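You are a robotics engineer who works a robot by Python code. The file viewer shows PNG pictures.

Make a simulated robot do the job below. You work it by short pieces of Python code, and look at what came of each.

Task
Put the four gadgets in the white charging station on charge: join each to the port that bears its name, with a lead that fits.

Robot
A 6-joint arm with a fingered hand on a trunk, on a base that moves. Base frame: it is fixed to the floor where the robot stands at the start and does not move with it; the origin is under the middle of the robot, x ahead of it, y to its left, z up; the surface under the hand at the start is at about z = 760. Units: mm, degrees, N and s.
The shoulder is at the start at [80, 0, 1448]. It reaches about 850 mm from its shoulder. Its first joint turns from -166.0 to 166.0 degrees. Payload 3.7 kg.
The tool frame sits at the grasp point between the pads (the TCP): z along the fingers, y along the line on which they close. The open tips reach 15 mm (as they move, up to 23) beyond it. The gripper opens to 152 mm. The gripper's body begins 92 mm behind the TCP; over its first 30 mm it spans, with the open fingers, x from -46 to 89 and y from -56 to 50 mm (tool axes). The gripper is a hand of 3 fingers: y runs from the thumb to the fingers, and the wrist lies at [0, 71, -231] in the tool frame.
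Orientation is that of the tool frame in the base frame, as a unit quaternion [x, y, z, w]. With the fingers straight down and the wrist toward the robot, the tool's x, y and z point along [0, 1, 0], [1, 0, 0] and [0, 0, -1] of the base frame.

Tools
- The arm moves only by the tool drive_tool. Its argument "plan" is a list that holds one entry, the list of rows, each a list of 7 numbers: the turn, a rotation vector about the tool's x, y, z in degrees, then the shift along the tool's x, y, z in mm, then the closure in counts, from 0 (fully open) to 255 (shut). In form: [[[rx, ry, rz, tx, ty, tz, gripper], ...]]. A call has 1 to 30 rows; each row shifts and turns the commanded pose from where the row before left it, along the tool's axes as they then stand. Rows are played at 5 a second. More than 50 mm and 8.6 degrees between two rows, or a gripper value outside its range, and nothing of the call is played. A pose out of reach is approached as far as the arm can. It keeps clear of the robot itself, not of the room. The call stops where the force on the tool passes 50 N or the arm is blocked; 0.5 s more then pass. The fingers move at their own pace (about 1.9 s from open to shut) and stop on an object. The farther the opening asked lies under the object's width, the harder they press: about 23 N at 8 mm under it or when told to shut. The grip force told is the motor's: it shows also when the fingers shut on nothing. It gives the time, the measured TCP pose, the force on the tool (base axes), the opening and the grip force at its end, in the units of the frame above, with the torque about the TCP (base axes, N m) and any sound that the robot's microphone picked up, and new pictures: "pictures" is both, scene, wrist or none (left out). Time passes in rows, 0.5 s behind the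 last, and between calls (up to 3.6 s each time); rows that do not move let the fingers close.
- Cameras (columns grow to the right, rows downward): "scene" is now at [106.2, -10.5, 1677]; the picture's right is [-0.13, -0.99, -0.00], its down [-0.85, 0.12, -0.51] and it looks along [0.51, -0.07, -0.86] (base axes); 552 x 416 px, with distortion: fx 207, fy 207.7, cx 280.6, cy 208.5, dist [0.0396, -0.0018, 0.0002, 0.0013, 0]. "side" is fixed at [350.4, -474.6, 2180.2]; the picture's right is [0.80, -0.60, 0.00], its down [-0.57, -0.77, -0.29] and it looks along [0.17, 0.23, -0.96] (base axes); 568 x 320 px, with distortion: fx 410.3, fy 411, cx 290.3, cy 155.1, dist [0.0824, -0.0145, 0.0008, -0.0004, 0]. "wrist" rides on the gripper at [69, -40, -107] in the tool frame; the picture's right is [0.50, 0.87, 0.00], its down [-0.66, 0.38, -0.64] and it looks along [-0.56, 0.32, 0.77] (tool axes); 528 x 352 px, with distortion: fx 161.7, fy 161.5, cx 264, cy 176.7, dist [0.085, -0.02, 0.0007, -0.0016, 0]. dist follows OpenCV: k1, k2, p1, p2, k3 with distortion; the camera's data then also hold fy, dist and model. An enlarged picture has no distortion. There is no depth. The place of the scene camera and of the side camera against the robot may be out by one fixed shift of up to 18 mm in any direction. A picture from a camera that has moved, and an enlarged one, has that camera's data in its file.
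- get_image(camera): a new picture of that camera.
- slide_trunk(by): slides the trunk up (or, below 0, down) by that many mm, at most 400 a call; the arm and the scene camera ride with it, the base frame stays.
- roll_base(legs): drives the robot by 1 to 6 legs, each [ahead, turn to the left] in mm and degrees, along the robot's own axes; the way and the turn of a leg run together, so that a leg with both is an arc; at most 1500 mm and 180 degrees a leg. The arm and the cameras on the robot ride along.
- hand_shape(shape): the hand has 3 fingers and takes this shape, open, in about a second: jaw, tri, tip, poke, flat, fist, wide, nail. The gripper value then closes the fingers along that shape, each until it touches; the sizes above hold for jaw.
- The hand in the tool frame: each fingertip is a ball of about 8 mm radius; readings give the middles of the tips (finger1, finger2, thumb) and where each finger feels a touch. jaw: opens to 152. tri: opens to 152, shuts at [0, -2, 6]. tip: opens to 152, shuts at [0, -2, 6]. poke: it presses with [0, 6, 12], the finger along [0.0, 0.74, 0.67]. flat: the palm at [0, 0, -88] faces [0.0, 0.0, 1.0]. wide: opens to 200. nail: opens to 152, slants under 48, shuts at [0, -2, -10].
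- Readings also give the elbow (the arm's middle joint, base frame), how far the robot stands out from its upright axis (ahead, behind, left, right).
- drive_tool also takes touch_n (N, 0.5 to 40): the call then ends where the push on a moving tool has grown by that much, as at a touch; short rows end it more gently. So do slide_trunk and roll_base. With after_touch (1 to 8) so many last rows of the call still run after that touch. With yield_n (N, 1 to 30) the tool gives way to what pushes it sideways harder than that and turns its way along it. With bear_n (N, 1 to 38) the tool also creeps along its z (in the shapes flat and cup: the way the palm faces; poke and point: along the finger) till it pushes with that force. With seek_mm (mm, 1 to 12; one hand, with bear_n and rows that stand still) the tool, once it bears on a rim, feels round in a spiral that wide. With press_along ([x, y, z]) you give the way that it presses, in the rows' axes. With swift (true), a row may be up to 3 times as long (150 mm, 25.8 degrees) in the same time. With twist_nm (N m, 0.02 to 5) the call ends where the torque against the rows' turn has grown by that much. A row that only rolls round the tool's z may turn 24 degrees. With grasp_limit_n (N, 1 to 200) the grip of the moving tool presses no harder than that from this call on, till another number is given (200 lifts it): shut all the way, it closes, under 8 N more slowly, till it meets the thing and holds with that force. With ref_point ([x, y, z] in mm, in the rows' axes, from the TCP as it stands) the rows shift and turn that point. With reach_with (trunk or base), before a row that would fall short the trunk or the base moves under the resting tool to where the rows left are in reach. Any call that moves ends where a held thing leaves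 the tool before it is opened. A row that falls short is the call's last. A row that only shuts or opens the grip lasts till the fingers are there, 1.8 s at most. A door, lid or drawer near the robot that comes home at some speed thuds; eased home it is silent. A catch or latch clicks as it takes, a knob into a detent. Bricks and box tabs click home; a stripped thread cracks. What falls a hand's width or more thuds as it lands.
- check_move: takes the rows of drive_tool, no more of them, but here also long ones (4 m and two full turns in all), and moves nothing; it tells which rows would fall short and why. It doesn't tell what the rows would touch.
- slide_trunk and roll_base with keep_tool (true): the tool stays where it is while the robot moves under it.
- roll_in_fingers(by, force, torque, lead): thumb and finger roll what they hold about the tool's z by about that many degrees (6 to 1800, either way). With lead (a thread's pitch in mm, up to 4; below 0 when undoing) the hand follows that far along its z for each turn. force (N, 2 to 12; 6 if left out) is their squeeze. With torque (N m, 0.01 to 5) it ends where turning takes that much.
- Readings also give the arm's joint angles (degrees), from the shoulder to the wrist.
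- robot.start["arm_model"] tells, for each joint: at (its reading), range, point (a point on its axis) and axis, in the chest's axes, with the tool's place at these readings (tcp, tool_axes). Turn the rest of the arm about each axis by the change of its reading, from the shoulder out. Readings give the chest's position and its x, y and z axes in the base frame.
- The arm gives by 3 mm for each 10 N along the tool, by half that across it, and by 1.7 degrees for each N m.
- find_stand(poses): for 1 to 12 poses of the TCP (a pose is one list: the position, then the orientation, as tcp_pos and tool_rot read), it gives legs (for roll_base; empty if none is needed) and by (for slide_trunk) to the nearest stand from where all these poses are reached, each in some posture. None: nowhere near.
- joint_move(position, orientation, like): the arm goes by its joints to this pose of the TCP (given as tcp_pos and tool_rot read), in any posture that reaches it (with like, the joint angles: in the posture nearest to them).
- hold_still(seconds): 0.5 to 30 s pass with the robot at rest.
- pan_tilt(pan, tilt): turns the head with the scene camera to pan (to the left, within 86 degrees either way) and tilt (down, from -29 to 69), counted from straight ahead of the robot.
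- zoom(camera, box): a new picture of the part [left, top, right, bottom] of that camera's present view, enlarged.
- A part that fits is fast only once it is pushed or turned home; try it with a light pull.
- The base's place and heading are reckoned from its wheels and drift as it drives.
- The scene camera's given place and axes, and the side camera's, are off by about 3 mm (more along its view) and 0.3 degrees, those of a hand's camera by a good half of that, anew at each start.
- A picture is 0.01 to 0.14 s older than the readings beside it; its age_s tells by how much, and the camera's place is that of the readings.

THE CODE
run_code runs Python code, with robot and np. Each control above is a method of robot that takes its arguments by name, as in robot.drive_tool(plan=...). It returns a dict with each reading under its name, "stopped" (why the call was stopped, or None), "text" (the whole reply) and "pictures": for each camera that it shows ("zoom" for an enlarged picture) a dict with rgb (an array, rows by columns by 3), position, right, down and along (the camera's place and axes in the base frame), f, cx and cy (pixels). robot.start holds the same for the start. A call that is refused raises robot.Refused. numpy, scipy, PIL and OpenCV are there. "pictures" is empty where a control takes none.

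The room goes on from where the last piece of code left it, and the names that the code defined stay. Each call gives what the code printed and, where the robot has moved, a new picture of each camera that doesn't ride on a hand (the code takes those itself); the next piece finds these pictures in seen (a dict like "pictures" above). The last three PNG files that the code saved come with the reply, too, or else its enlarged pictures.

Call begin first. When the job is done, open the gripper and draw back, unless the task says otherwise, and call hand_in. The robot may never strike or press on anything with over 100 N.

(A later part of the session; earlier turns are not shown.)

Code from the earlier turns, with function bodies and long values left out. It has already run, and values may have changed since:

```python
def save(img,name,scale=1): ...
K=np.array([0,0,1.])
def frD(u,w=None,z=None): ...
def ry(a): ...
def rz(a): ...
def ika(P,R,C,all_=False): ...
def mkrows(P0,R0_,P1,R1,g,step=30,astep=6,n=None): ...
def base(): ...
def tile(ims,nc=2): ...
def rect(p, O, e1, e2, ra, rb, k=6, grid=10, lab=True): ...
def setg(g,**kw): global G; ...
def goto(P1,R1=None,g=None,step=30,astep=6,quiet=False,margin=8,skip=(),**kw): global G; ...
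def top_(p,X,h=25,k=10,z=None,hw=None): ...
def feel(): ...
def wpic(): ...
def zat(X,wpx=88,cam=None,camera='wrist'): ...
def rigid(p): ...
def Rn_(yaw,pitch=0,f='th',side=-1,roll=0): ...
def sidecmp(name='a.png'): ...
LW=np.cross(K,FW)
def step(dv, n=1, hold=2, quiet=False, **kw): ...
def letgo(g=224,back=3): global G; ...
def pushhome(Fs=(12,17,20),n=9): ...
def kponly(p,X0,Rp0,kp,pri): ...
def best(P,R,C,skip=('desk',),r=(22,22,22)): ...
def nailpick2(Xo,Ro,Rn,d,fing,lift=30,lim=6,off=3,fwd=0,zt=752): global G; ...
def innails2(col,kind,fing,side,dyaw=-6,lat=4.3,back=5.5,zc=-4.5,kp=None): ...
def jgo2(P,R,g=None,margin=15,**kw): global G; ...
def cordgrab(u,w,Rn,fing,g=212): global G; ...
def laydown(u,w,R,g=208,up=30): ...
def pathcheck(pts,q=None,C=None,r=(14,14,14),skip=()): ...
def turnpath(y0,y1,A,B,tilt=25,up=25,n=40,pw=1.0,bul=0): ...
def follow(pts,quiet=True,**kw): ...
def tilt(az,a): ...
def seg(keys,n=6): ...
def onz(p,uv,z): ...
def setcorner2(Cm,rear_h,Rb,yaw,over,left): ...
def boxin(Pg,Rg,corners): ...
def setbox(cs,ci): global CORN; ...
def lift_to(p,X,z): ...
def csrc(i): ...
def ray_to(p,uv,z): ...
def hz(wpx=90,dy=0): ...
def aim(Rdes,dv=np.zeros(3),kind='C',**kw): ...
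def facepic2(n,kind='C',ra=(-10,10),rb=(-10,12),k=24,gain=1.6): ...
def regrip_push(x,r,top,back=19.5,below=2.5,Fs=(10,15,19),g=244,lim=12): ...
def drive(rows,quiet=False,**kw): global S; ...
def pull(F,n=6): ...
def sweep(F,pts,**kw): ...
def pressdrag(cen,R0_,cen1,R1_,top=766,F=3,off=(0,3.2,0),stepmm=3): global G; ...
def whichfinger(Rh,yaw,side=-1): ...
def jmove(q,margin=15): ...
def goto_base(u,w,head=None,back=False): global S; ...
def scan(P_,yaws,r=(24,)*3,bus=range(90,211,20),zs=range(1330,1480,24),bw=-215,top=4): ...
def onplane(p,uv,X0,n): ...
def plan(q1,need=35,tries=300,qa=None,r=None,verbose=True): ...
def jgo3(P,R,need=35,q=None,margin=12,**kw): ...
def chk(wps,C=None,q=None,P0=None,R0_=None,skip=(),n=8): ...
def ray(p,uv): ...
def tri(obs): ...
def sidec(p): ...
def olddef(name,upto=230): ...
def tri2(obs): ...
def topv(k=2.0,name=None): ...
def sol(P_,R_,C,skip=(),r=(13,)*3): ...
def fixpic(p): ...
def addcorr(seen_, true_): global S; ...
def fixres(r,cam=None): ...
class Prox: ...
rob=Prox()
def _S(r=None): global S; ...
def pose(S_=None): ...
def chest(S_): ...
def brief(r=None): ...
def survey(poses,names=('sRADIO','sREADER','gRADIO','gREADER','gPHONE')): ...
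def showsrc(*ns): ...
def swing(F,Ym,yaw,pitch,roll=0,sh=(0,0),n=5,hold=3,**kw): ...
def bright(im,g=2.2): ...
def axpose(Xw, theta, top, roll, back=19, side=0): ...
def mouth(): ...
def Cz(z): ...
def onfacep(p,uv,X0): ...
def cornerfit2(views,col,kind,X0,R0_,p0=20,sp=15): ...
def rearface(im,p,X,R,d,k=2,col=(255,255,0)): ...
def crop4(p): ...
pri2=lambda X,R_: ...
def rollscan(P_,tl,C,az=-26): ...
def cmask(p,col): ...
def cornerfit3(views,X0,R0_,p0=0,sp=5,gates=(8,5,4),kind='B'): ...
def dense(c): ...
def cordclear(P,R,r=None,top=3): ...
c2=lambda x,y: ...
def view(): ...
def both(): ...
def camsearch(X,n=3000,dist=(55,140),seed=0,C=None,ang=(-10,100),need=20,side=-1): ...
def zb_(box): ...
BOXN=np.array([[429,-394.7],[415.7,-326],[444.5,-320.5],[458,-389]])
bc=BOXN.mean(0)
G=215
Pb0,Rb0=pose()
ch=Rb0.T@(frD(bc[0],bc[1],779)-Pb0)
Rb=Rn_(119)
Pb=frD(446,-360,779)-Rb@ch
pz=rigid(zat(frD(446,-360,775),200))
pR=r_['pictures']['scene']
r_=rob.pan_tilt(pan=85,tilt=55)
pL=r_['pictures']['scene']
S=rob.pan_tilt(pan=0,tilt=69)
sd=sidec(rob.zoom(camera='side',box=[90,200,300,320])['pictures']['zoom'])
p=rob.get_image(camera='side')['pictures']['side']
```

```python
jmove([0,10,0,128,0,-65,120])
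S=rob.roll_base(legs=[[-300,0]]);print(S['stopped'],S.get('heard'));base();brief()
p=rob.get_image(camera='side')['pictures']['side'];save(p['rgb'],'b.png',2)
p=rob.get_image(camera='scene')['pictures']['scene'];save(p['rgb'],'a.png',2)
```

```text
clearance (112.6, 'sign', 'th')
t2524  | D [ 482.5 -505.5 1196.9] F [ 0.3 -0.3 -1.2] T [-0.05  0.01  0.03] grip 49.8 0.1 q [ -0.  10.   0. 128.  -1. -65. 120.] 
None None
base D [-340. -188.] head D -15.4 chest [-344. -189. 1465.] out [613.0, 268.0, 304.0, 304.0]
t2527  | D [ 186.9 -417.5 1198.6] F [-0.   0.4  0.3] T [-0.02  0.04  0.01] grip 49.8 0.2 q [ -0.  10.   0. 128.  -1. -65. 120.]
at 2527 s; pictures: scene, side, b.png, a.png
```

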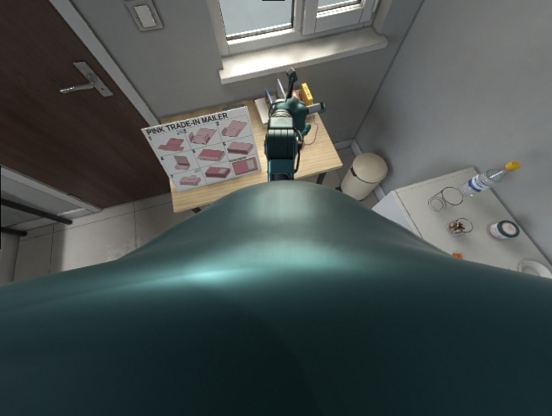

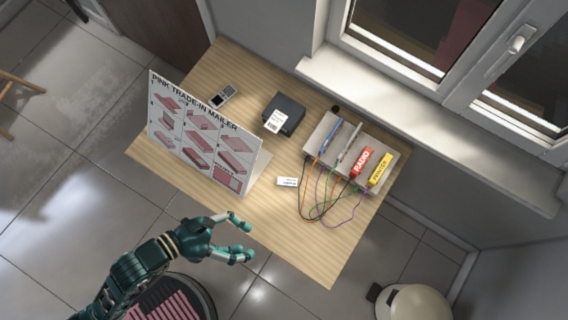

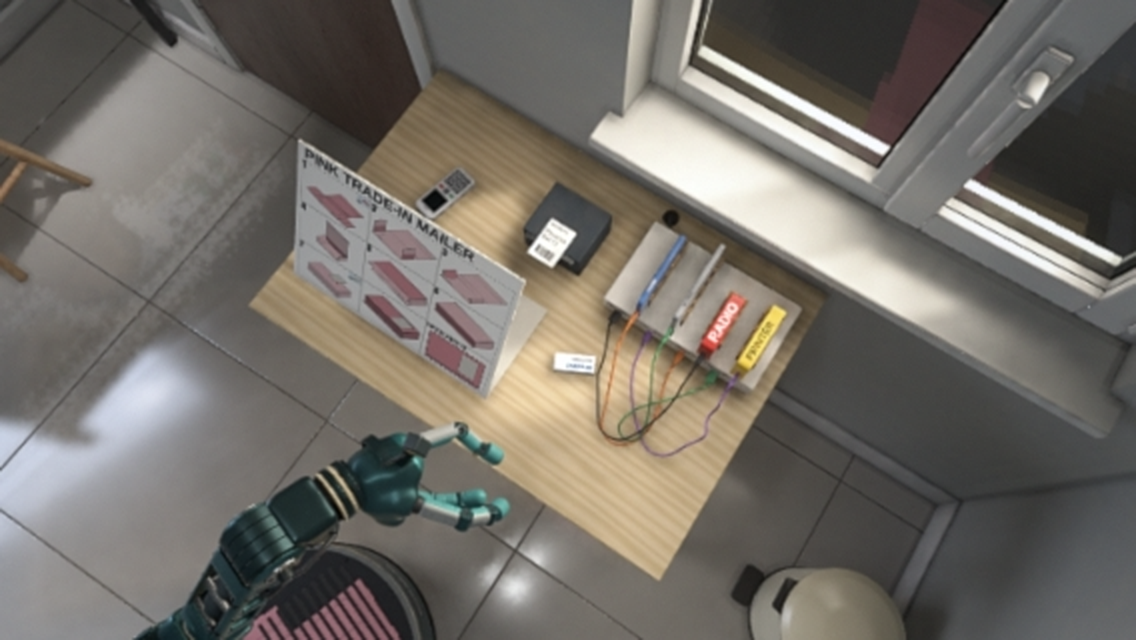

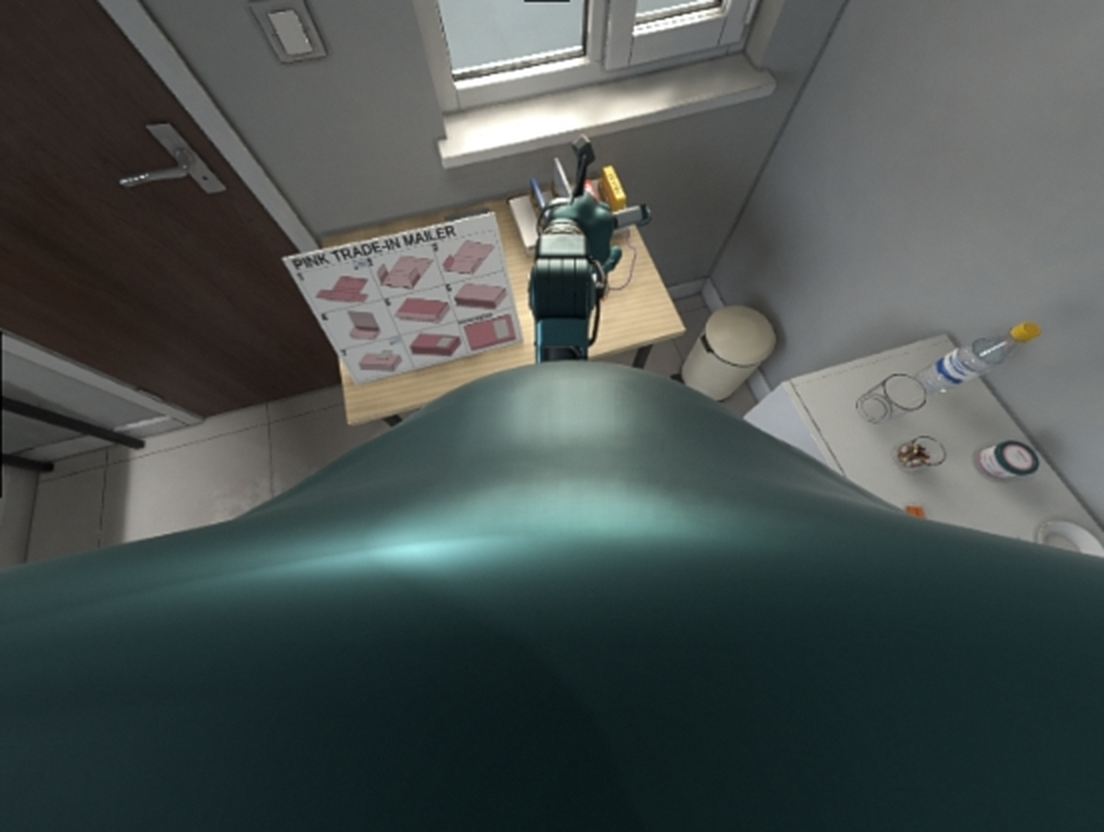

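```python
def BR():
    x,y,h=S['robot x, y, heading'];return np.array([x,y,0.]),rz(h)
def frB(x,y=None,z=None):
    v=np.array(x if y is None else [x,y,z],float);o,R=BR();return o+R@v
def toB(X):
    o,R=BR();return R.T@(np.array(X,float)-o)
RDN=np.array([[0,1,0],[1,0,0],[0,0,-1.]]).T
def RB_(yaw=0,pitch=0):
    # hand down, wrist toward robot; yaw about z; pitch>0 tips the fingers toward the robot (backwards)
    return BR()[1]@ry(pitch)@rz(yaw)@RDN
print(ry(30)@np.array([0,0,-1.]))
print(toB(pose()[0]),toB(S['chest position']))
p=rob.get_image(camera='side')['pictures']['side']
a=sidec(rob.zoom(camera='side',box=[100,240,242,320])['pictures']['zoom']);save(a['rgb'],'a.png',1)
print(a['rgb'].shape)
for cz in (1465,1200,1000,900,800,700):
    C=(frB(0,0,cz),BR()[1])
    for P_,R_ in ((frB(400,0,cz-700),RB_(0)),(frB(400,0,cz-600),RB_(-120)),(frB(230,0,cz-700),RB_(0))):
        print(cz,toB(P_).round(),[(q.round().astype(int).tolist(),round(m)) for q,m in ika(P_,R_,C)])
```

```text
[-0.5   0.   -0.87]
[ 569.01  -81.51 1198.6 ] [  -3.24   -2.4  1465.3 ]
(319, 568, 3)
1465 [400.  -0. 765.] []
1465 [400.  -0. 865.] [([12, -1, 0, 93, 38, -80, 105], 35)]
1465 [230.   0. 765.] [([0, -8, 0, 77, 0, -109, 0], 6)]
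1200 [400.  -0. 500.] []
1200 [400.  -0. 600.] [([12, -1, 0, 93, 38, -80, 105], 35)]
1200 [230.   0. 500.] [([0, -8, 0, 77, 0, -109, 0], 6)]
1000 [400.  -0. 300.] []
1000 [400.  -0. 400.] [([12, -1, 0, 93, 38, -80, 105], 35)]
1000 [230.   0. 300.] [([0, -8, 0, 77, 0, -109, 0], 6)]
900 [400.  -0. 200.] []
900 [400.  -0. 300.] [([12, -1, 0, 93, 38, -80, 105], 35)]
900 [230.   0. 200.] [([0, -8, 0, 77, 0, -109, 0], 6)]
800 [400.  -0. 100.] []
800 [400.  -0. 200.] [([12, -1, 0, 93, 38, -80, 105], 35)]
800 [230.   0. 100.] [([0, -8, 0, 77, 0, -109, 0], 6)]
700 [400.  -0.   0.] []
700 [400.  -0. 100.] [([12, -1, 0, 93, 38, -80, 105], 35)]
700 [230.   0.   0.] [([0, -8, 0, 77, 0, -109, 0], 6)]
at 2527 s; pictures: a.png
```

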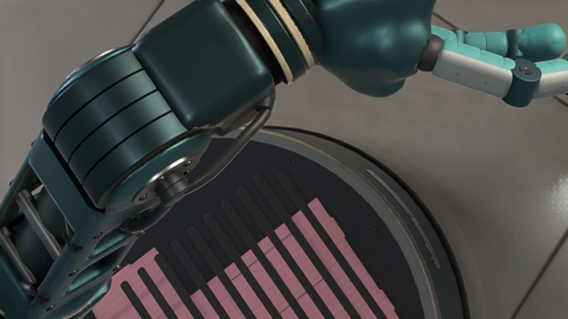

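```python
jgo3(frB(400,0,880),RB_(-120),need=60,q=[12,-1,0,93,38,-80,105])
m1=wpic();save(m1['rgb'],'a.png',2)
S=rob.slide_trunk(by=-300);brief();base()
m2=wpic();save(m2['rgb'],'b.png',2)
```

```text
plan (166.3, 'desk', 'th') [] need 60 tries 0
t2530  | D [  45.5 -293.2  880.4] F [-1.5 -0.3  0.2] T [0.01 0.02 0.  ] grip 49.8 0.1 q [ 12.  -1.   0.  96.  38. -83. 107.] 
t2534  | D [  45.5 -291.9  580. ] F [-0.5  0.1  0.2] T [-0.02  0.02  0.  ] grip 49.8 0.1 q [ 12.  -1.   0.  96.  38. -82. 107.] 
base D [-340. -188.] head D -15.4 chest [-342. -189. 1166.] out [511.0, 268.0, 304.0, 304.0]
at 2534 s; pictures: scene, side, a.png, b.png
```

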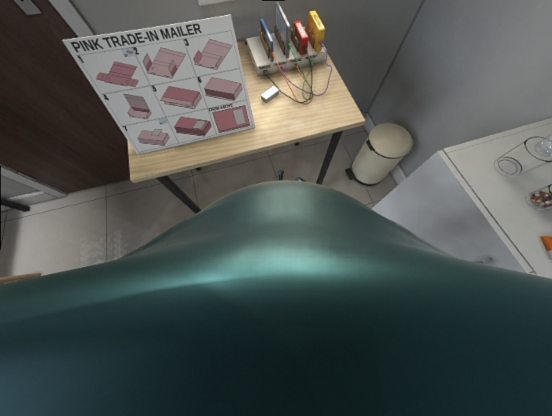

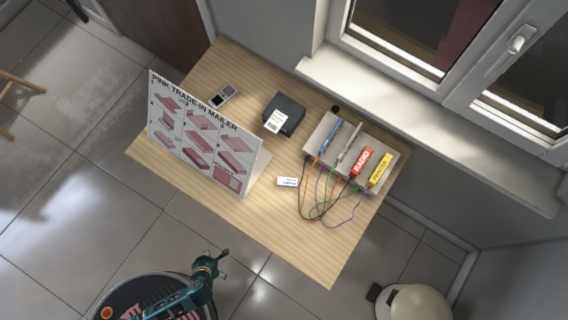

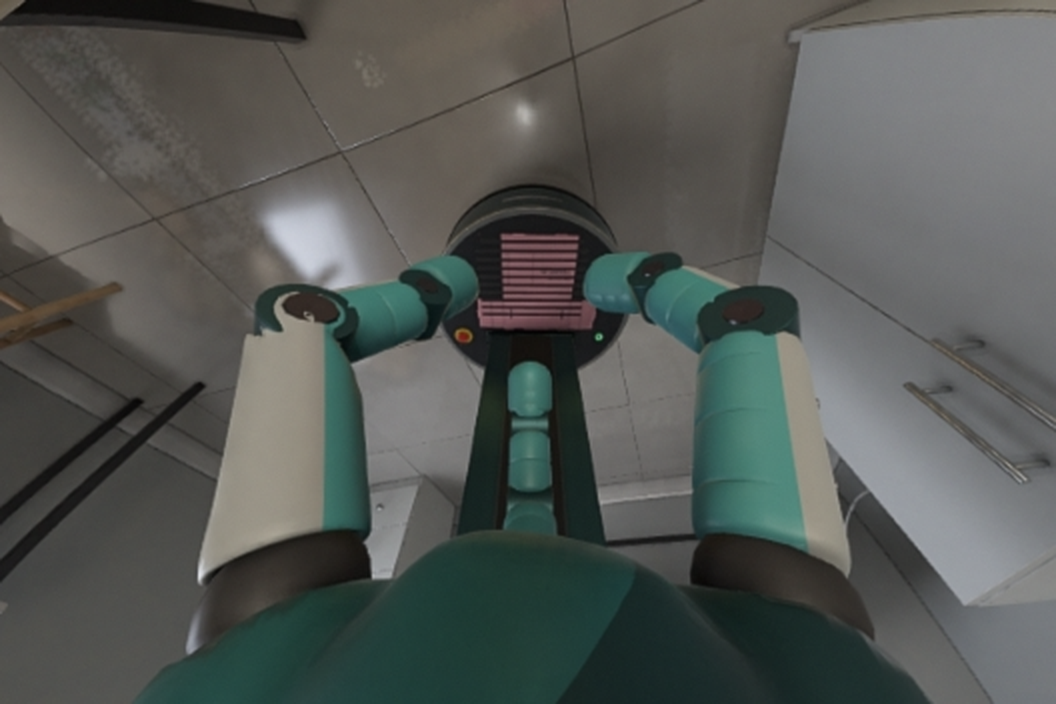

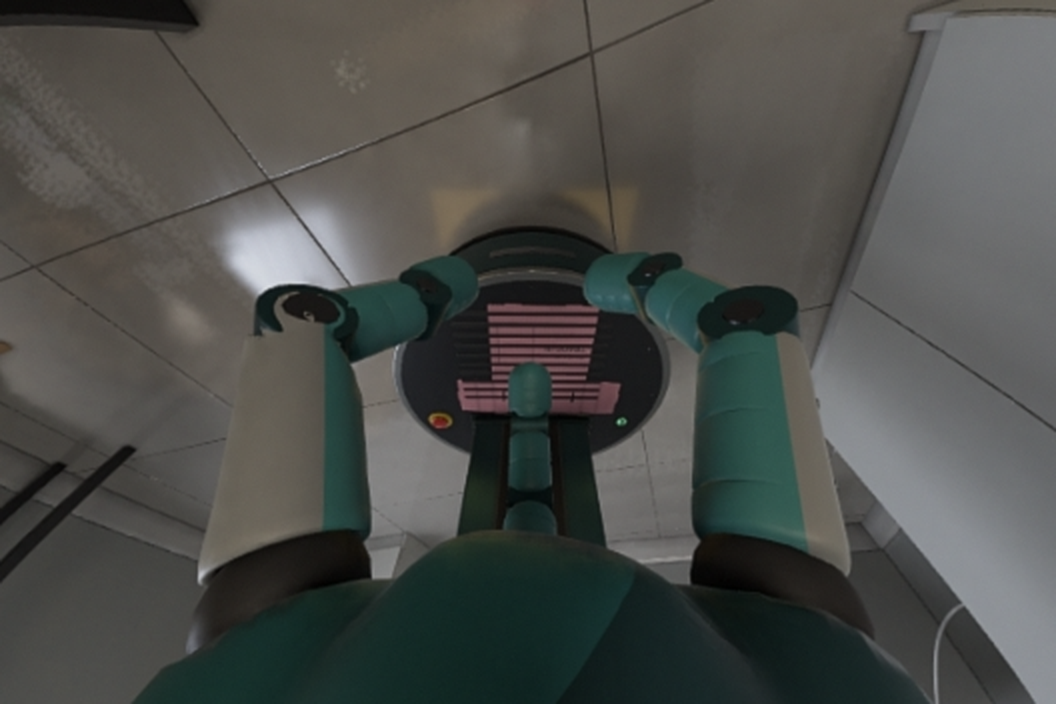

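```python
for a,b in (((501,234),(487,304)),((579,236),(599,307)),((479,327),(461,410)),((594,330),(613,415)),((463,336),(440,421)),((599,337),(621,422))):
    X,r=tri2([(m1,np.array(a)/2),(m2,np.array(b)/2)]);print(toB(X).round(),r)
z=zat(frB(100,0,250),200);save(z['rgb'],'a.png',2)
```

```text
[208.  68. 250.] [1.5, 1.5]
[ 202. -110.  245.] [1.6, 1.6]
[-51. 142. 247.] [1.2, 1.2]
[ -57. -177.  250.] [3.6, 3.6]
[-78. 189. 255.] [0.8, 0.8]
[ -83. -197.  248.] [1.9, 1.9]
at 2534 s; pictures: a.png
```

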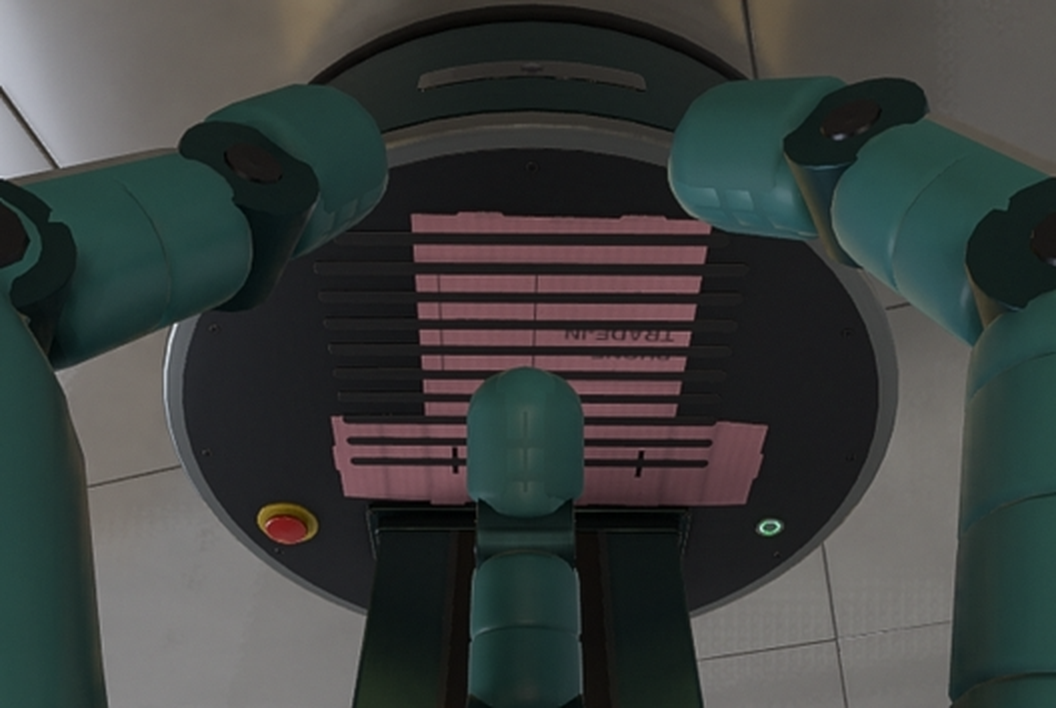

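```python
S=rob.slide_trunk(by=-200);brief();base()
m3=wpic();save(m3['rgb'],'a.png',2)
def cm_(wps,show=True):
    P0,R0_=pose();rows=[]
    for P1,R1 in wps:
        rows+=mkrows(P0,R0_,P1,R1,G,n=1);P0,R0_=P1,R1
    r=rob.check_move(plan=[rows])
    if show: print(r['text'])
    return r
R=pose()[1]
r=cm_([(frB(300,-20,380),R),(frB(180,-20,380),R)]+[(frB(180,-20,z),R) for z in (340,320,300,290,280,270,260,250)])
print({k:v for k,v in r.items() if k not in ('text',)})
```

```text
t2537  | D [  45.8 -292.2  381.3] F [-0.6  0.1 -1.1] T [-0.01  0.01 -0.01] grip 49.8 0.1 q [ 12.  -1.   0.  96.  38. -82. 107.] 
base D [-340. -188.] head D -15.4 chest [-341. -188.  965.] out [511.0, 268.0, 304.0, 304.0]
would fall short: row 2, 3, 4, 5, 6, 7, 8, 9, 10 (row 2: the arm would meet the robot's body; short by 86.0 mm and 0.0 degrees; no clear posture reaches the last pose from here; it does with the base -200.0 mm ahead and 0.0 to the left; with reach_with the robot looks for a place from which the rows are in reach)
fingertips at the last pose, as now bent (base frame): [[-44.0, -320.0, 243.0], [-97.0, -296.0, 243.0], [-50.0, -263.0, 243.0]]
{'stopped': None, 'would fall short': "row 2, 3, 4, 5, 6, 7, 8, 9, 10 (row 2: the arm would meet the robot's body; short by 86.0 mm and 0.0 degrees; no clear posture reaches the last pose from here; it does with the base -200.0 mm ahead and 0.0 to the left; with reach_with the robot looks for a place from which the rows are in reach)", 'fingertips at the last pose, as now bent (base frame)': [[-44.0, -320.0, 243.0], [-97.0, -296.0, 243.0], [-50.0, -263.0, 243.0]], 'pictures': {}, '_fixed': True}
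at 2537 s; pictures: scene, side, a.png
```

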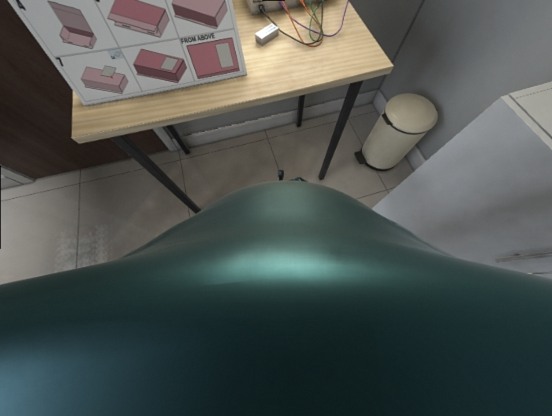

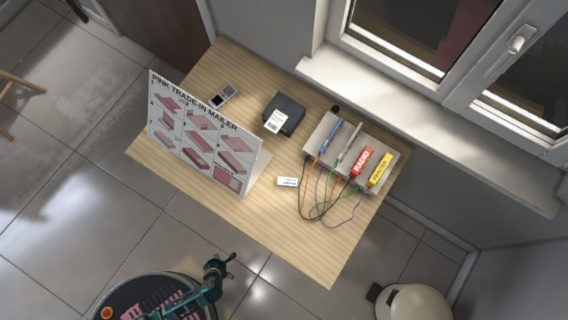

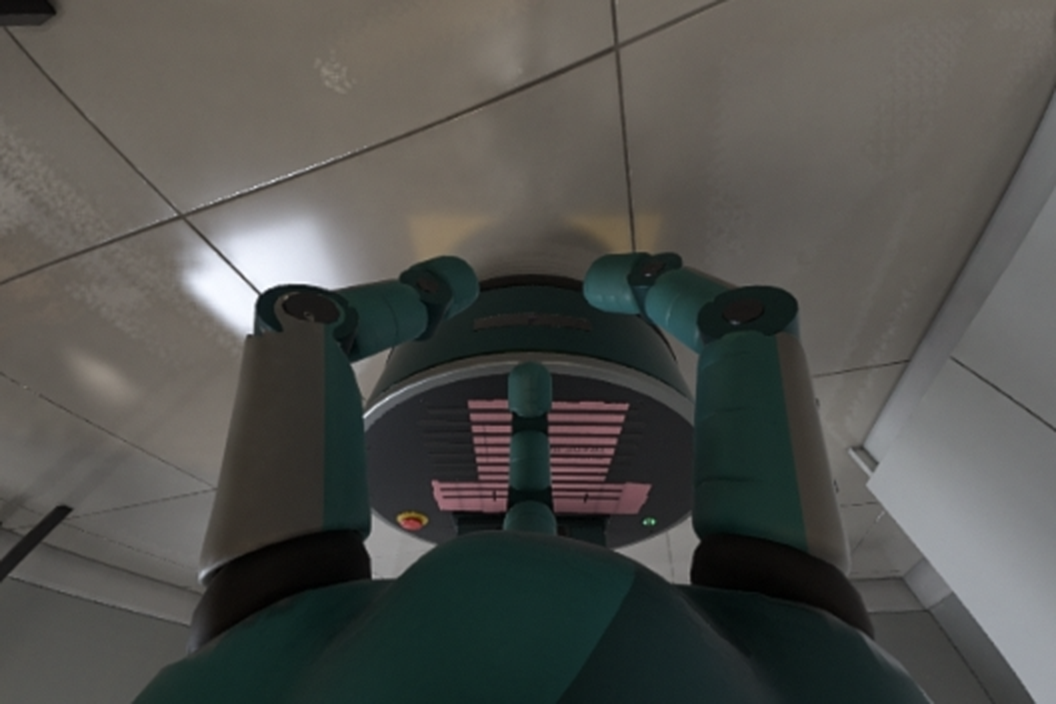

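```python
def cmlast(P_,R_,via=()):
    r=cm_(list(via)+[(P_,R_)],False)
    return r.get('would fall short') or r['text'][:100]
for pit in (0,20,40):
    for z in (340,300,280,260):
        R_=RB_(0,pit)
        print(pit,z,cmlast(frB(190,-20,z),R_,[(frB(400,0,400),RB_(-60,0)),(frB(380,0,400),RB_(0,0)),(frB(250,-20,380),R_)])[:260])
```

```text
0 340 row 1, 2, 3, 4 (row 1: joint 5 at its end (1 is at the shoulder); short by 4.0 mm and 7.0 degrees; the last pose is in reach with the trunk moved by 50.0 mm; with reach_with the robot looks for a place from which the rows are in reach)
0 300 row 1, 2, 3, 4 (row 1: joint 5 at its end (1 is at the shoulder); short by 4.0 mm and 7.0 degrees; another posture of the arm reaches the last pose; with reach_with the robot looks for a place from which the rows are in reach)
0 280 row 1, 2, 3, 4 (row 1: joint 5 at its end (1 is at the shoulder); short by 4.0 mm and 7.0 degrees; another posture of the arm reaches the last pose; with reach_with the robot looks for a place from which the rows are in reach)
0 260 row 1, 2, 3, 4 (row 1: joint 5 at its end (1 is at the shoulder); short by 4.0 mm and 7.0 degrees; no clear posture reaches the last pose from here; with reach_with the robot looks for a place from which the rows are in reach)
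20 340 row 1, 2, 3, 4 (row 1: joint 5 at its end (1 is at the shoulder); short by 4.0 mm and 7.0 degrees; the last pose is in reach with the trunk moved by 100.0 mm; with reach_with the robot looks for a place from which the rows are in reach)
20 300 row 1, 2, 3, 4 (row 1: joint 5 at its end (1 is at the shoulder); short by 4.0 mm and 7.0 degrees; the last pose is in reach with the trunk moved by 50.0 mm; with reach_with the robot looks for a place from which the rows are in reach)
20 280 row 1, 2, 3, 4 (row 1: joint 5 at its end (1 is at the shoulder); short by 4.0 mm and 7.0 degrees; the last pose is in reach with the trunk moved by 50.0 mm; with reach_with the robot looks for a place from which the rows are in reach)
20 260 row 1, 2, 3, 4 (row 1: joint 5 at its end (1 is at the shoulder); short by 4.0 mm and 7.0 degrees; no clear posture reaches the last pose from here; with reach_with the robot looks for a place from which the rows are in reach)
40 340 row 1, 2, 3, 4 (row 1: joint 5 at its end (1 is at the shoulder); short by 4.0 mm and 7.0 degrees; no clear posture reaches the last pose from here; it does with the tool turned by [18.0, -20.0, -14.0] degrees about the base axes; with reach_with the robot loo
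40 300 row 1, 2, 3, 4 (row 1: joint 5 at its end (1 is at the shoulder); short by 4.0 mm and 7.0 degrees; no clear posture reaches the last pose from here; it does with the tool turned by [18.0, -20.0, -14.0] degrees about the base axes; with reach_with the robot loo
40 280 row 1, 2, 3, 4 (row 1: joint 5 at its end (1 is at the shoulder); short by 4.0 mm and 7.0 degrees; no clear posture reaches the last pose from here; with reach_with the robot looks for a place from which the rows are in reach)
40 260 row 1, 2, 3, 4 (row 1: joint 5 at its end (1 is at the shoulder); short by 4.0 mm and 7.0 degrees; no clear posture reaches the last pose from here; with reach_with the robot looks for a place from which the rows are in reach)
at 2537 s; pictures: scene, side
```

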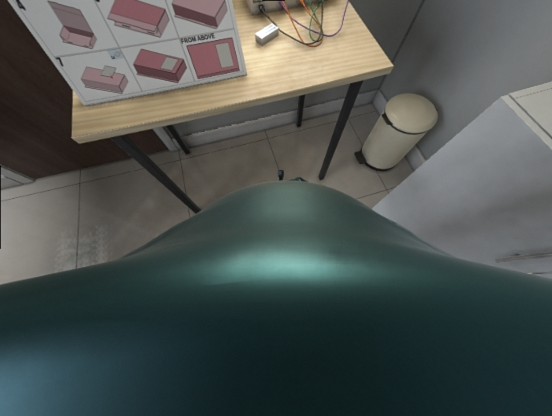

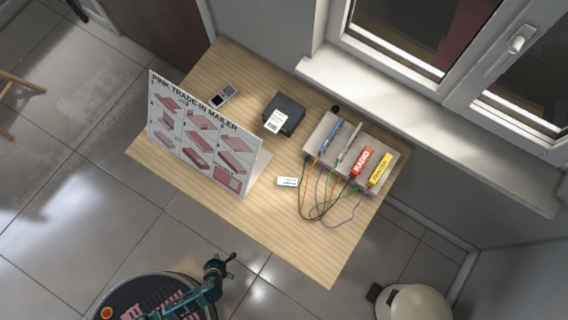

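```python
for cz in (1020,1000,970,940,900):
    C=(frB(0,0,cz),BR()[1])
    for yaw,pit in ((0,0),(0,10),(-45,0),(-60,0),(45,0),(-90,0),(90,0),(0,-15)):
        o=[]
        for x in (170,320):
            ss=[(q,m) for q,m in ika(frB(x,-20,262),RB_(yaw,pit),C) if abs(q[0])<100]
            o.append((ss[0][0].round().astype(int).tolist(),round(ss[0][1])) if ss else None)
        print(cz,yaw,pit,o)
```

```text
1020 0 0 [([7, -10, 0, 63, -5, -93, -6], 22), None]
1020 0 10 [([6, -1, 0, 49, -4, -98, -4], 17), None]
1020 -45 0 [([27, -11, 0, 64, 12, -91, 15], 24), ([14, 21, 0, 20, 20, -77, 21], 18)]
1020 -60 0 [([33, -12, 0, 65, 17, -89, 21], 26), ([16, 15, 0, 30, 27, -78, 30], 28)]
1020 45 0 [([-12, -13, 0, 66, -20, -88, -26], 27), ([-6, 17, 0, 27, -24, -79, -27], 25)]
1020 -90 0 [([45, -15, 0, 67, 27, -83, 34], 32), ([21, 7, 0, 44, 39, -72, 50], 42)]
1020 90 0 [([-29, -19, 0, 69, -35, -76, -44], 39), ([-12, 5, 0, 47, -43, -68, -56], 45)]
1020 0 -15 [([11, -21, 0, 74, -5, -78, -9], 37), ([5, 3, 0, 52, -2, -80, -4], 35)]
1000 0 0 [([7, -13, 0, 71, -5, -98, -6], 17), ([4, 16, 0, 36, -2, -92, -3], 23)]
1000 0 10 [([6, -5, 0, 59, -5, -104, -5], 11), None]
1000 -45 0 [([27, -14, 0, 72, 12, -97, 16], 18), ([14, 12, 0, 42, 20, -90, 25], 25)]
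1000 -60 0 [([33, -15, 0, 73, 17, -94, 23], 21), ([16, 10, 0, 46, 26, -87, 35], 28)]
1000 45 0 [([-12, -16, 0, 73, -20, -93, -27], 22), ([-6, 11, 0, 45, -24, -88, -31], 27)]
1000 -90 0 [([45, -18, 0, 75, 27, -88, 36], 27), ([21, 3, 0, 55, 38, -78, 54], 37)]
1000 90 0 [([-29, -22, 0, 77, -35, -80, -47], 35), ([-12, 1, 0, 57, -41, -73, -61], 42)]
1000 0 -15 [([11, -23, 0, 81, -5, -82, -10], 33), ([5, 0, 0, 61, -2, -86, -4], 29)]
970 0 0 [([7, -16, 0, 82, -5, -105, -7], 10), ([4, 10, 0, 54, -2, -104, -3], 11)]
970 0 10 [([6, -9, 0, 71, -5, -113, -6], 2), ([3, 25, 0, 23, -3, -98, -2], 17)]
970 -45 0 [([27, -17, 0, 82, 12, -104, 17], 11), ([14, 7, 0, 58, 20, -100, 29], 15)]
970 -60 0 [([33, -18, 0, 83, 17, -101, 25], 14), ([16, 5, 0, 61, 26, -96, 39], 19)]
970 45 0 [([-12, -19, 0, 84, -21, -99, -30], 16), ([-6, 6, 0, 60, -24, -98, -35], 17)]
970 -90 0 [([45, -21, 0, 85, 27, -94, 39], 21), ([21, -1, 0, 68, 37, -85, 60], 30)]
970 90 0 [([-29, -25, 0, 87, -34, -86, -51], 29), ([-12, -3, 0, 70, -40, -80, -66], 35)]
970 0 -15 [([11, -26, 0, 90, -5, -89, -10], 26), ([5, -3, 0, 73, -2, -94, -4], 21)]
940 0 0 [([7, -19, 0, 91, -5, -112, -7], 3), ([4, 6, 0, 66, -3, -112, -4], 3)]
940 0 10 [None, ([3, 16, 0, 48, -3, -114, -3], 1)]
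940 -45 0 [([27, -20, 0, 92, 13, -110, 19], 5), ([14, 4, 0, 69, 21, -108, 32], 7)]
940 -60 0 [([33, -21, 0, 92, 18, -108, 27], 7), ([16, 2, 0, 72, 27, -103, 43], 12)]
940 45 0 [([-12, -22, 0, 93, -21, -105, -32], 10), ([-6, 3, 0, 71, -25, -105, -39], 10)]
940 -90 0 [([45, -24, 0, 94, 27, -100, 42], 15), ([21, -3, 0, 78, 37, -91, 64], 24)]
940 90 0 [([-29, -28, 0, 96, -34, -91, -54], 24), ([-12, -5, 0, 80, -39, -85, -71], 30)]
940 0 -15 [([11, -29, 0, 99, -5, -95, -11], 20), ([5, -5, 0, 82, -2, -102, -5], 13)]
900 0 0 [None, None]
900 0 10 [None, None]
900 -45 0 [None, None]
900 -60 0 [None, ([16, -1, 0, 84, 29, -112, 47], 3)]
900 45 0 [([-12, -24, 0, 104, -22, -113, -36], 2), ([-6, 0, 0, 83, -26, -114, -43], 1)]
900 -90 0 [([45, -27, 0, 105, 28, -107, 46], 8), ([21, -6, 0, 89, 37, -98, 70], 17)]
900 90 0 [([-29, -30, 0, 107, -34, -97, -59], 18), ([-12, -8, 0, 91, -39, -93, -77], 22)]
900 0 -15 [([11, -31, 0, 110, -5, -103, -12], 12), ([5, -7, 0, 93, -2, -111, -5], 4)]
at 2537 s; pictures: none, as the robot has not moved
```

```python
S=rob.slide_trunk(by=45);base()
goto(frB(330,-20,345),RB_(-60),margin=-99)
print(toB(pose()[0]))
R_=RB_(-60)
r=cm_([(frB(200,-20,300),R_)]+[(frB(200,-20,z),R_) for z in range(290,244,-2)])
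```

```text
base D [-340. -188.] head D -15.4 chest [-341. -188. 1010.] out [511.0, 268.0, 304.0, 304.0]
t2541  | D [ -27.1 -296.4  346.2] F [-0.5 -0.4  0.6] T [0.03 0.01 0.  ] grip 49.8 0.0 q [  16.    3.    0.   74.   28. -106.   45.] 
[330.54 -21.68 346.2 ]
would fall short: row 15, 16, 17, 18, 19, 20, 21, 22, 23, 24 (row 15: the arm would meet the robot's body; short by 3.0 mm and 0.0 degrees; no clear posture reaches the last pose from here; it does with the base -200.0 mm ahead and 0.0 to the left and the trunk moved by -150.0; with reach_with the robot looks for a place from which the rows are in reach)
fingertips at the last pose, as now bent (base frame): [[-9.0, -287.0, 239.0], [-56.0, -320.0, 239.0], [-61.0, -263.0, 239.0]]
at 2541 s; pictures: scene, side
```

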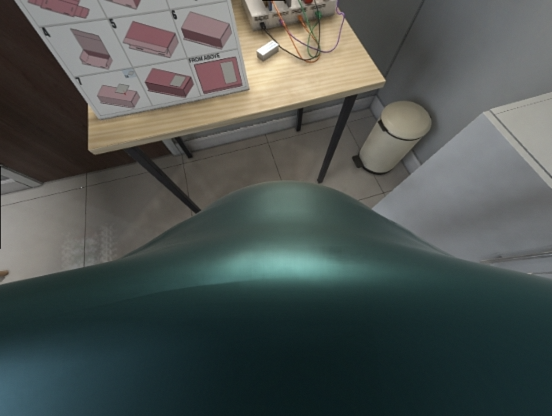

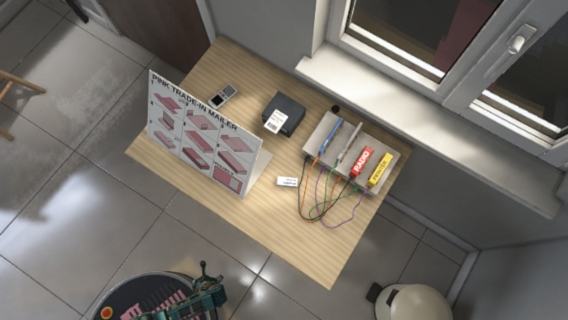

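```python
goto(frB(260,-20,330),RB_(-60),margin=-99)
m4=wpic()
r=cm_([(frB(165,-20,300),R_),(frB(165,-20,275),R_)])
goto(frB(165,-20,300),RB_(-60),margin=-99)
m5=wpic()
save(tile([m4['rgb'],m5['rgb']],1),'a.png',2)
def brect(p,z=247,x0=-80,x1=320,y0=-220,y1=220,k=2):
    o,R=BR();return rect(p,frB(0,0,z),-R[:,1],R[:,0],(-y1,-y0),(x0,x1),k,20)
save(tile([brect(m2),brect(m4),brect(m5),brect(m3)]),'b.png')
```

```text
t2542  | D [ -95.4 -274.6  331.5] F [ 0.  -0.2  0.6] T [-0.02  0.02  0.01] grip 49.8 0.1 q [  20.   -8.    0.   82.   25. -105.   40.] 
every row is in reach
fingertips at the last pose, as now bent (base frame): [[-43.0, -291.0, 267.0], [-90.0, -324.0, 267.0], [-95.0, -267.0, 267.0]]
t2543  | D [-184.  -252.6  297.8] F [ 0.3 -0.2  0.1] T [0.02 0.02 0.  ] grip 49.8 0.2 q [  33.  -18.    0.   82.   17. -100.   25.]
at 2543 s; pictures: scene, side, a.png, b.png
```

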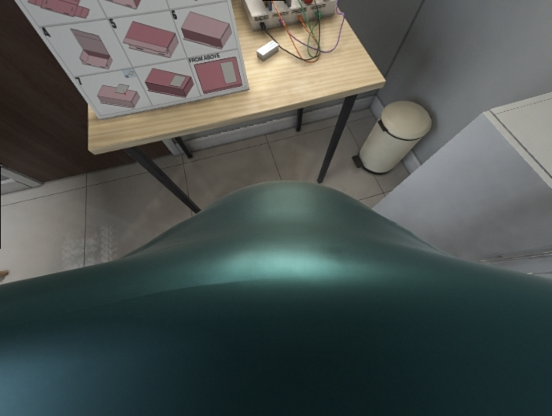

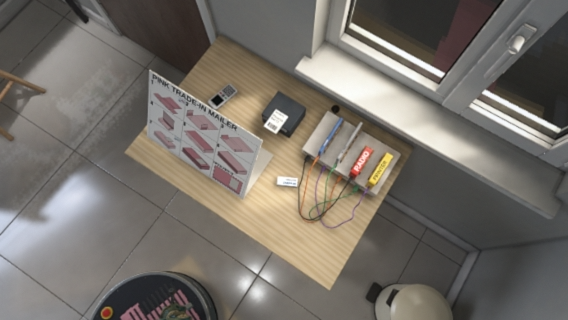

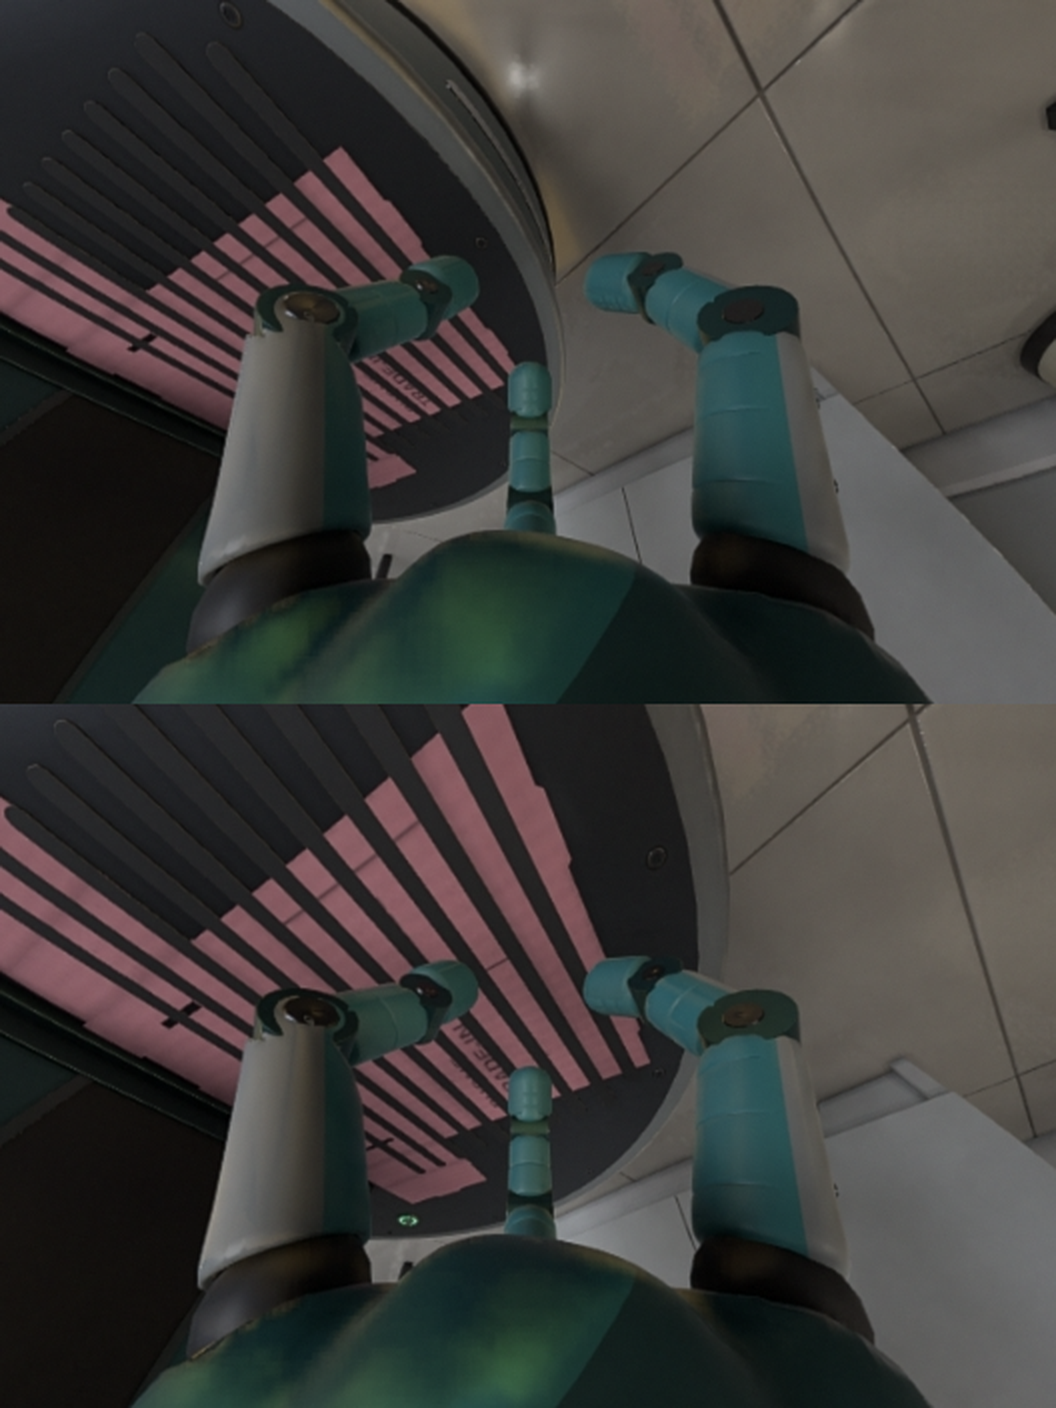

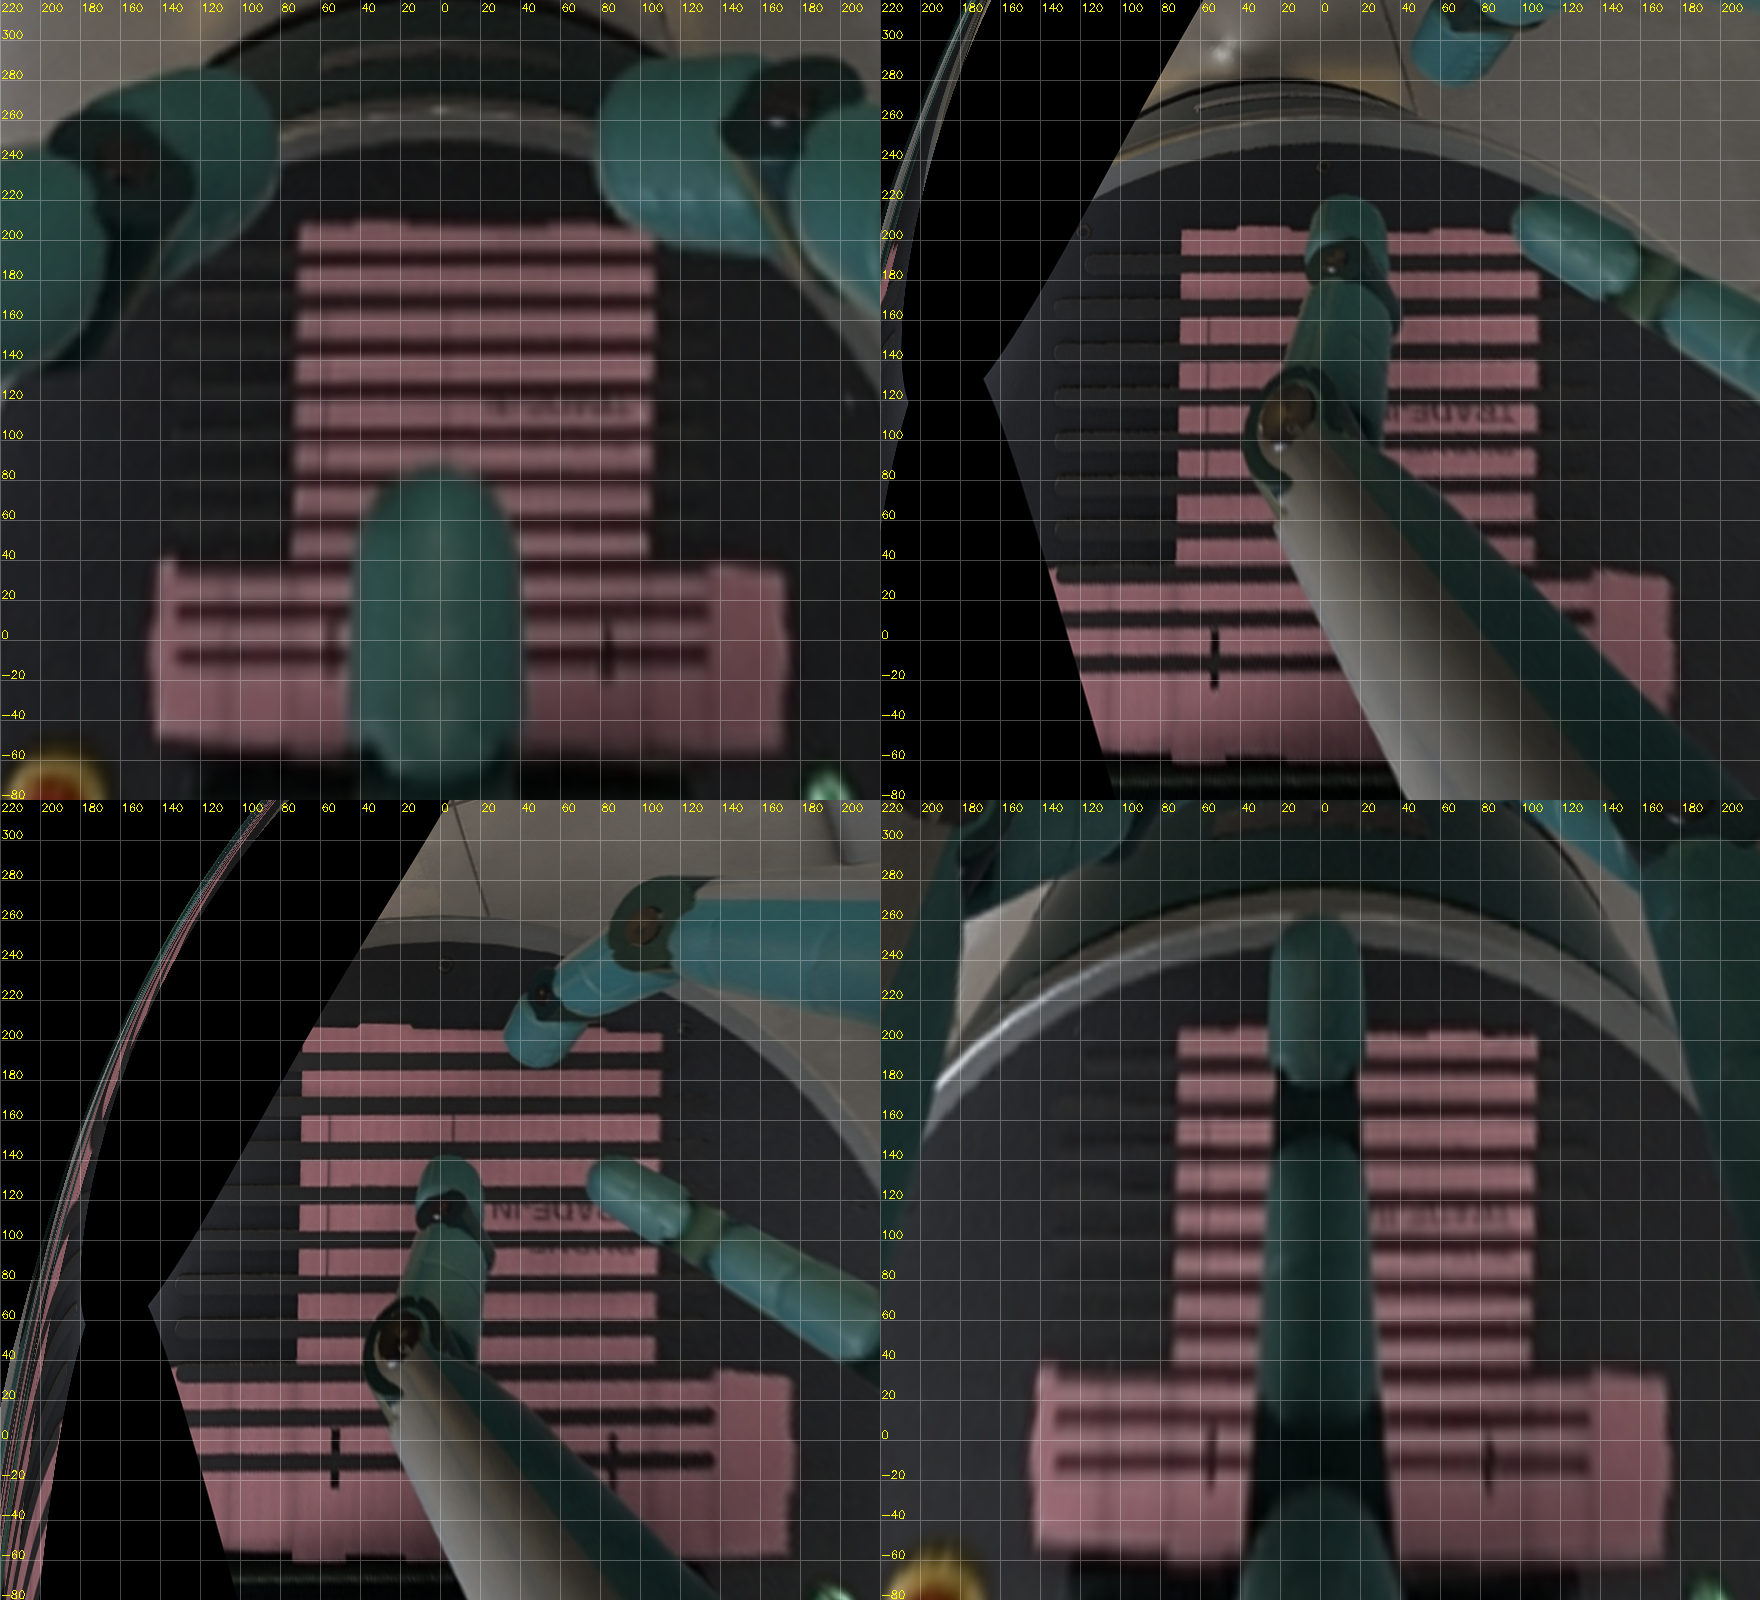

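```python
goto(frB(165,-18,275),RB_(-60),margin=-99)
step([0,0,-16],8,hold=0,touch_n=2)
print(S['text'][:700]);print(toB(pose()[0]));feel()
```

```text
t2544  | D [-187.2 -247.6  275.9] F [-0.3  0.3 -0.2] T [ 0.02 -0.01 -0.01] grip 49.8 0.2 q [ 32. -16.   0.  74.  17. -95.  23.] 
t2546  | D [-186.6 -246.7  268.4] F [ 0.6 -0.1  0.4] T [0.02 0.02 0.02] grip 49.8 0.0 q [ 32. -15.   0.  72.  17. -93.  23.] 
clock: 2545.6
tcp_pos: [-79.6, -290.2, 268.4]
tool_rot: [0.953, 0.304, -0.003, -0.001]
wrist_force: [0.6, 0.1, 0.4]
wrist_torque: [0.01, 0.03, 0.02]
grip_width: 49.8
grip_force: 0.0
shape: tip
fingertips: [[29.3, 17.2, 6.1], [-28.8, 17.4, 5.6], [-0.3, -34.0, 5.2]]
joint angles: [32.3, -15.0, 0.0, 71.6, 17.4, -93.3, 23.0]
elbow: [-214.8, -257.5, 670.5]
joints allow a turn about the tool's z of: [110.0, -150.0]
trunk travel left (down, up): [-370.0, 470.0]
robot x, y, heading: [-244.0, -289.7, 5.5]
stands out: [268.0, 268.0, 304.0, 304.0]
chest position: [-245.3, -290.9, 1009.5]
chest axes: [[0.9954, 0.0961, 0.0], [-0.0961, 0.9954, 0.0], [0.0, 0.0, 1.0]]
head pan, tilt: [0.1, 68.7]
stops so fa
[163.6  -16.25 268.4 ]
tips [[29.3, 17.2, 6.1], [-28.8, 17.4, 5.6], [-0.3, -34.0, 5.2]] touch None
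  tipsD [[-153.9, -256.1, 262.1], [-210.1, -270.7, 262.9], [-195.4, -213.9, 263.3]]  touchD []
at 2546 s; pictures: scene, side
```

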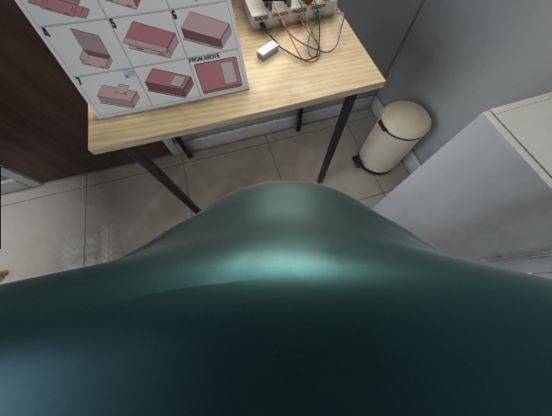

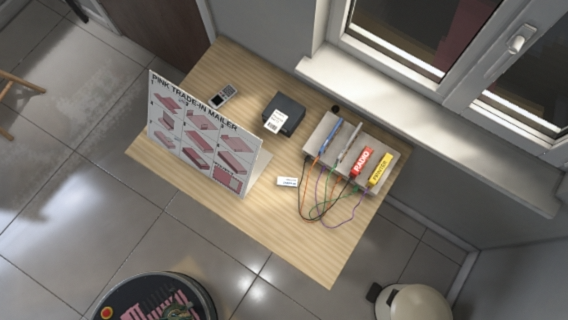

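```python
print(S['text'][650:])
m6=wpic();save(m6['rgb'],'a.png',2)
```

```text
0.0, 1.0]]
head pan, tilt: [0.1, 68.7]
stops so far: 2, the hardest at 54 N
at 2546 s; pictures: a.png
```

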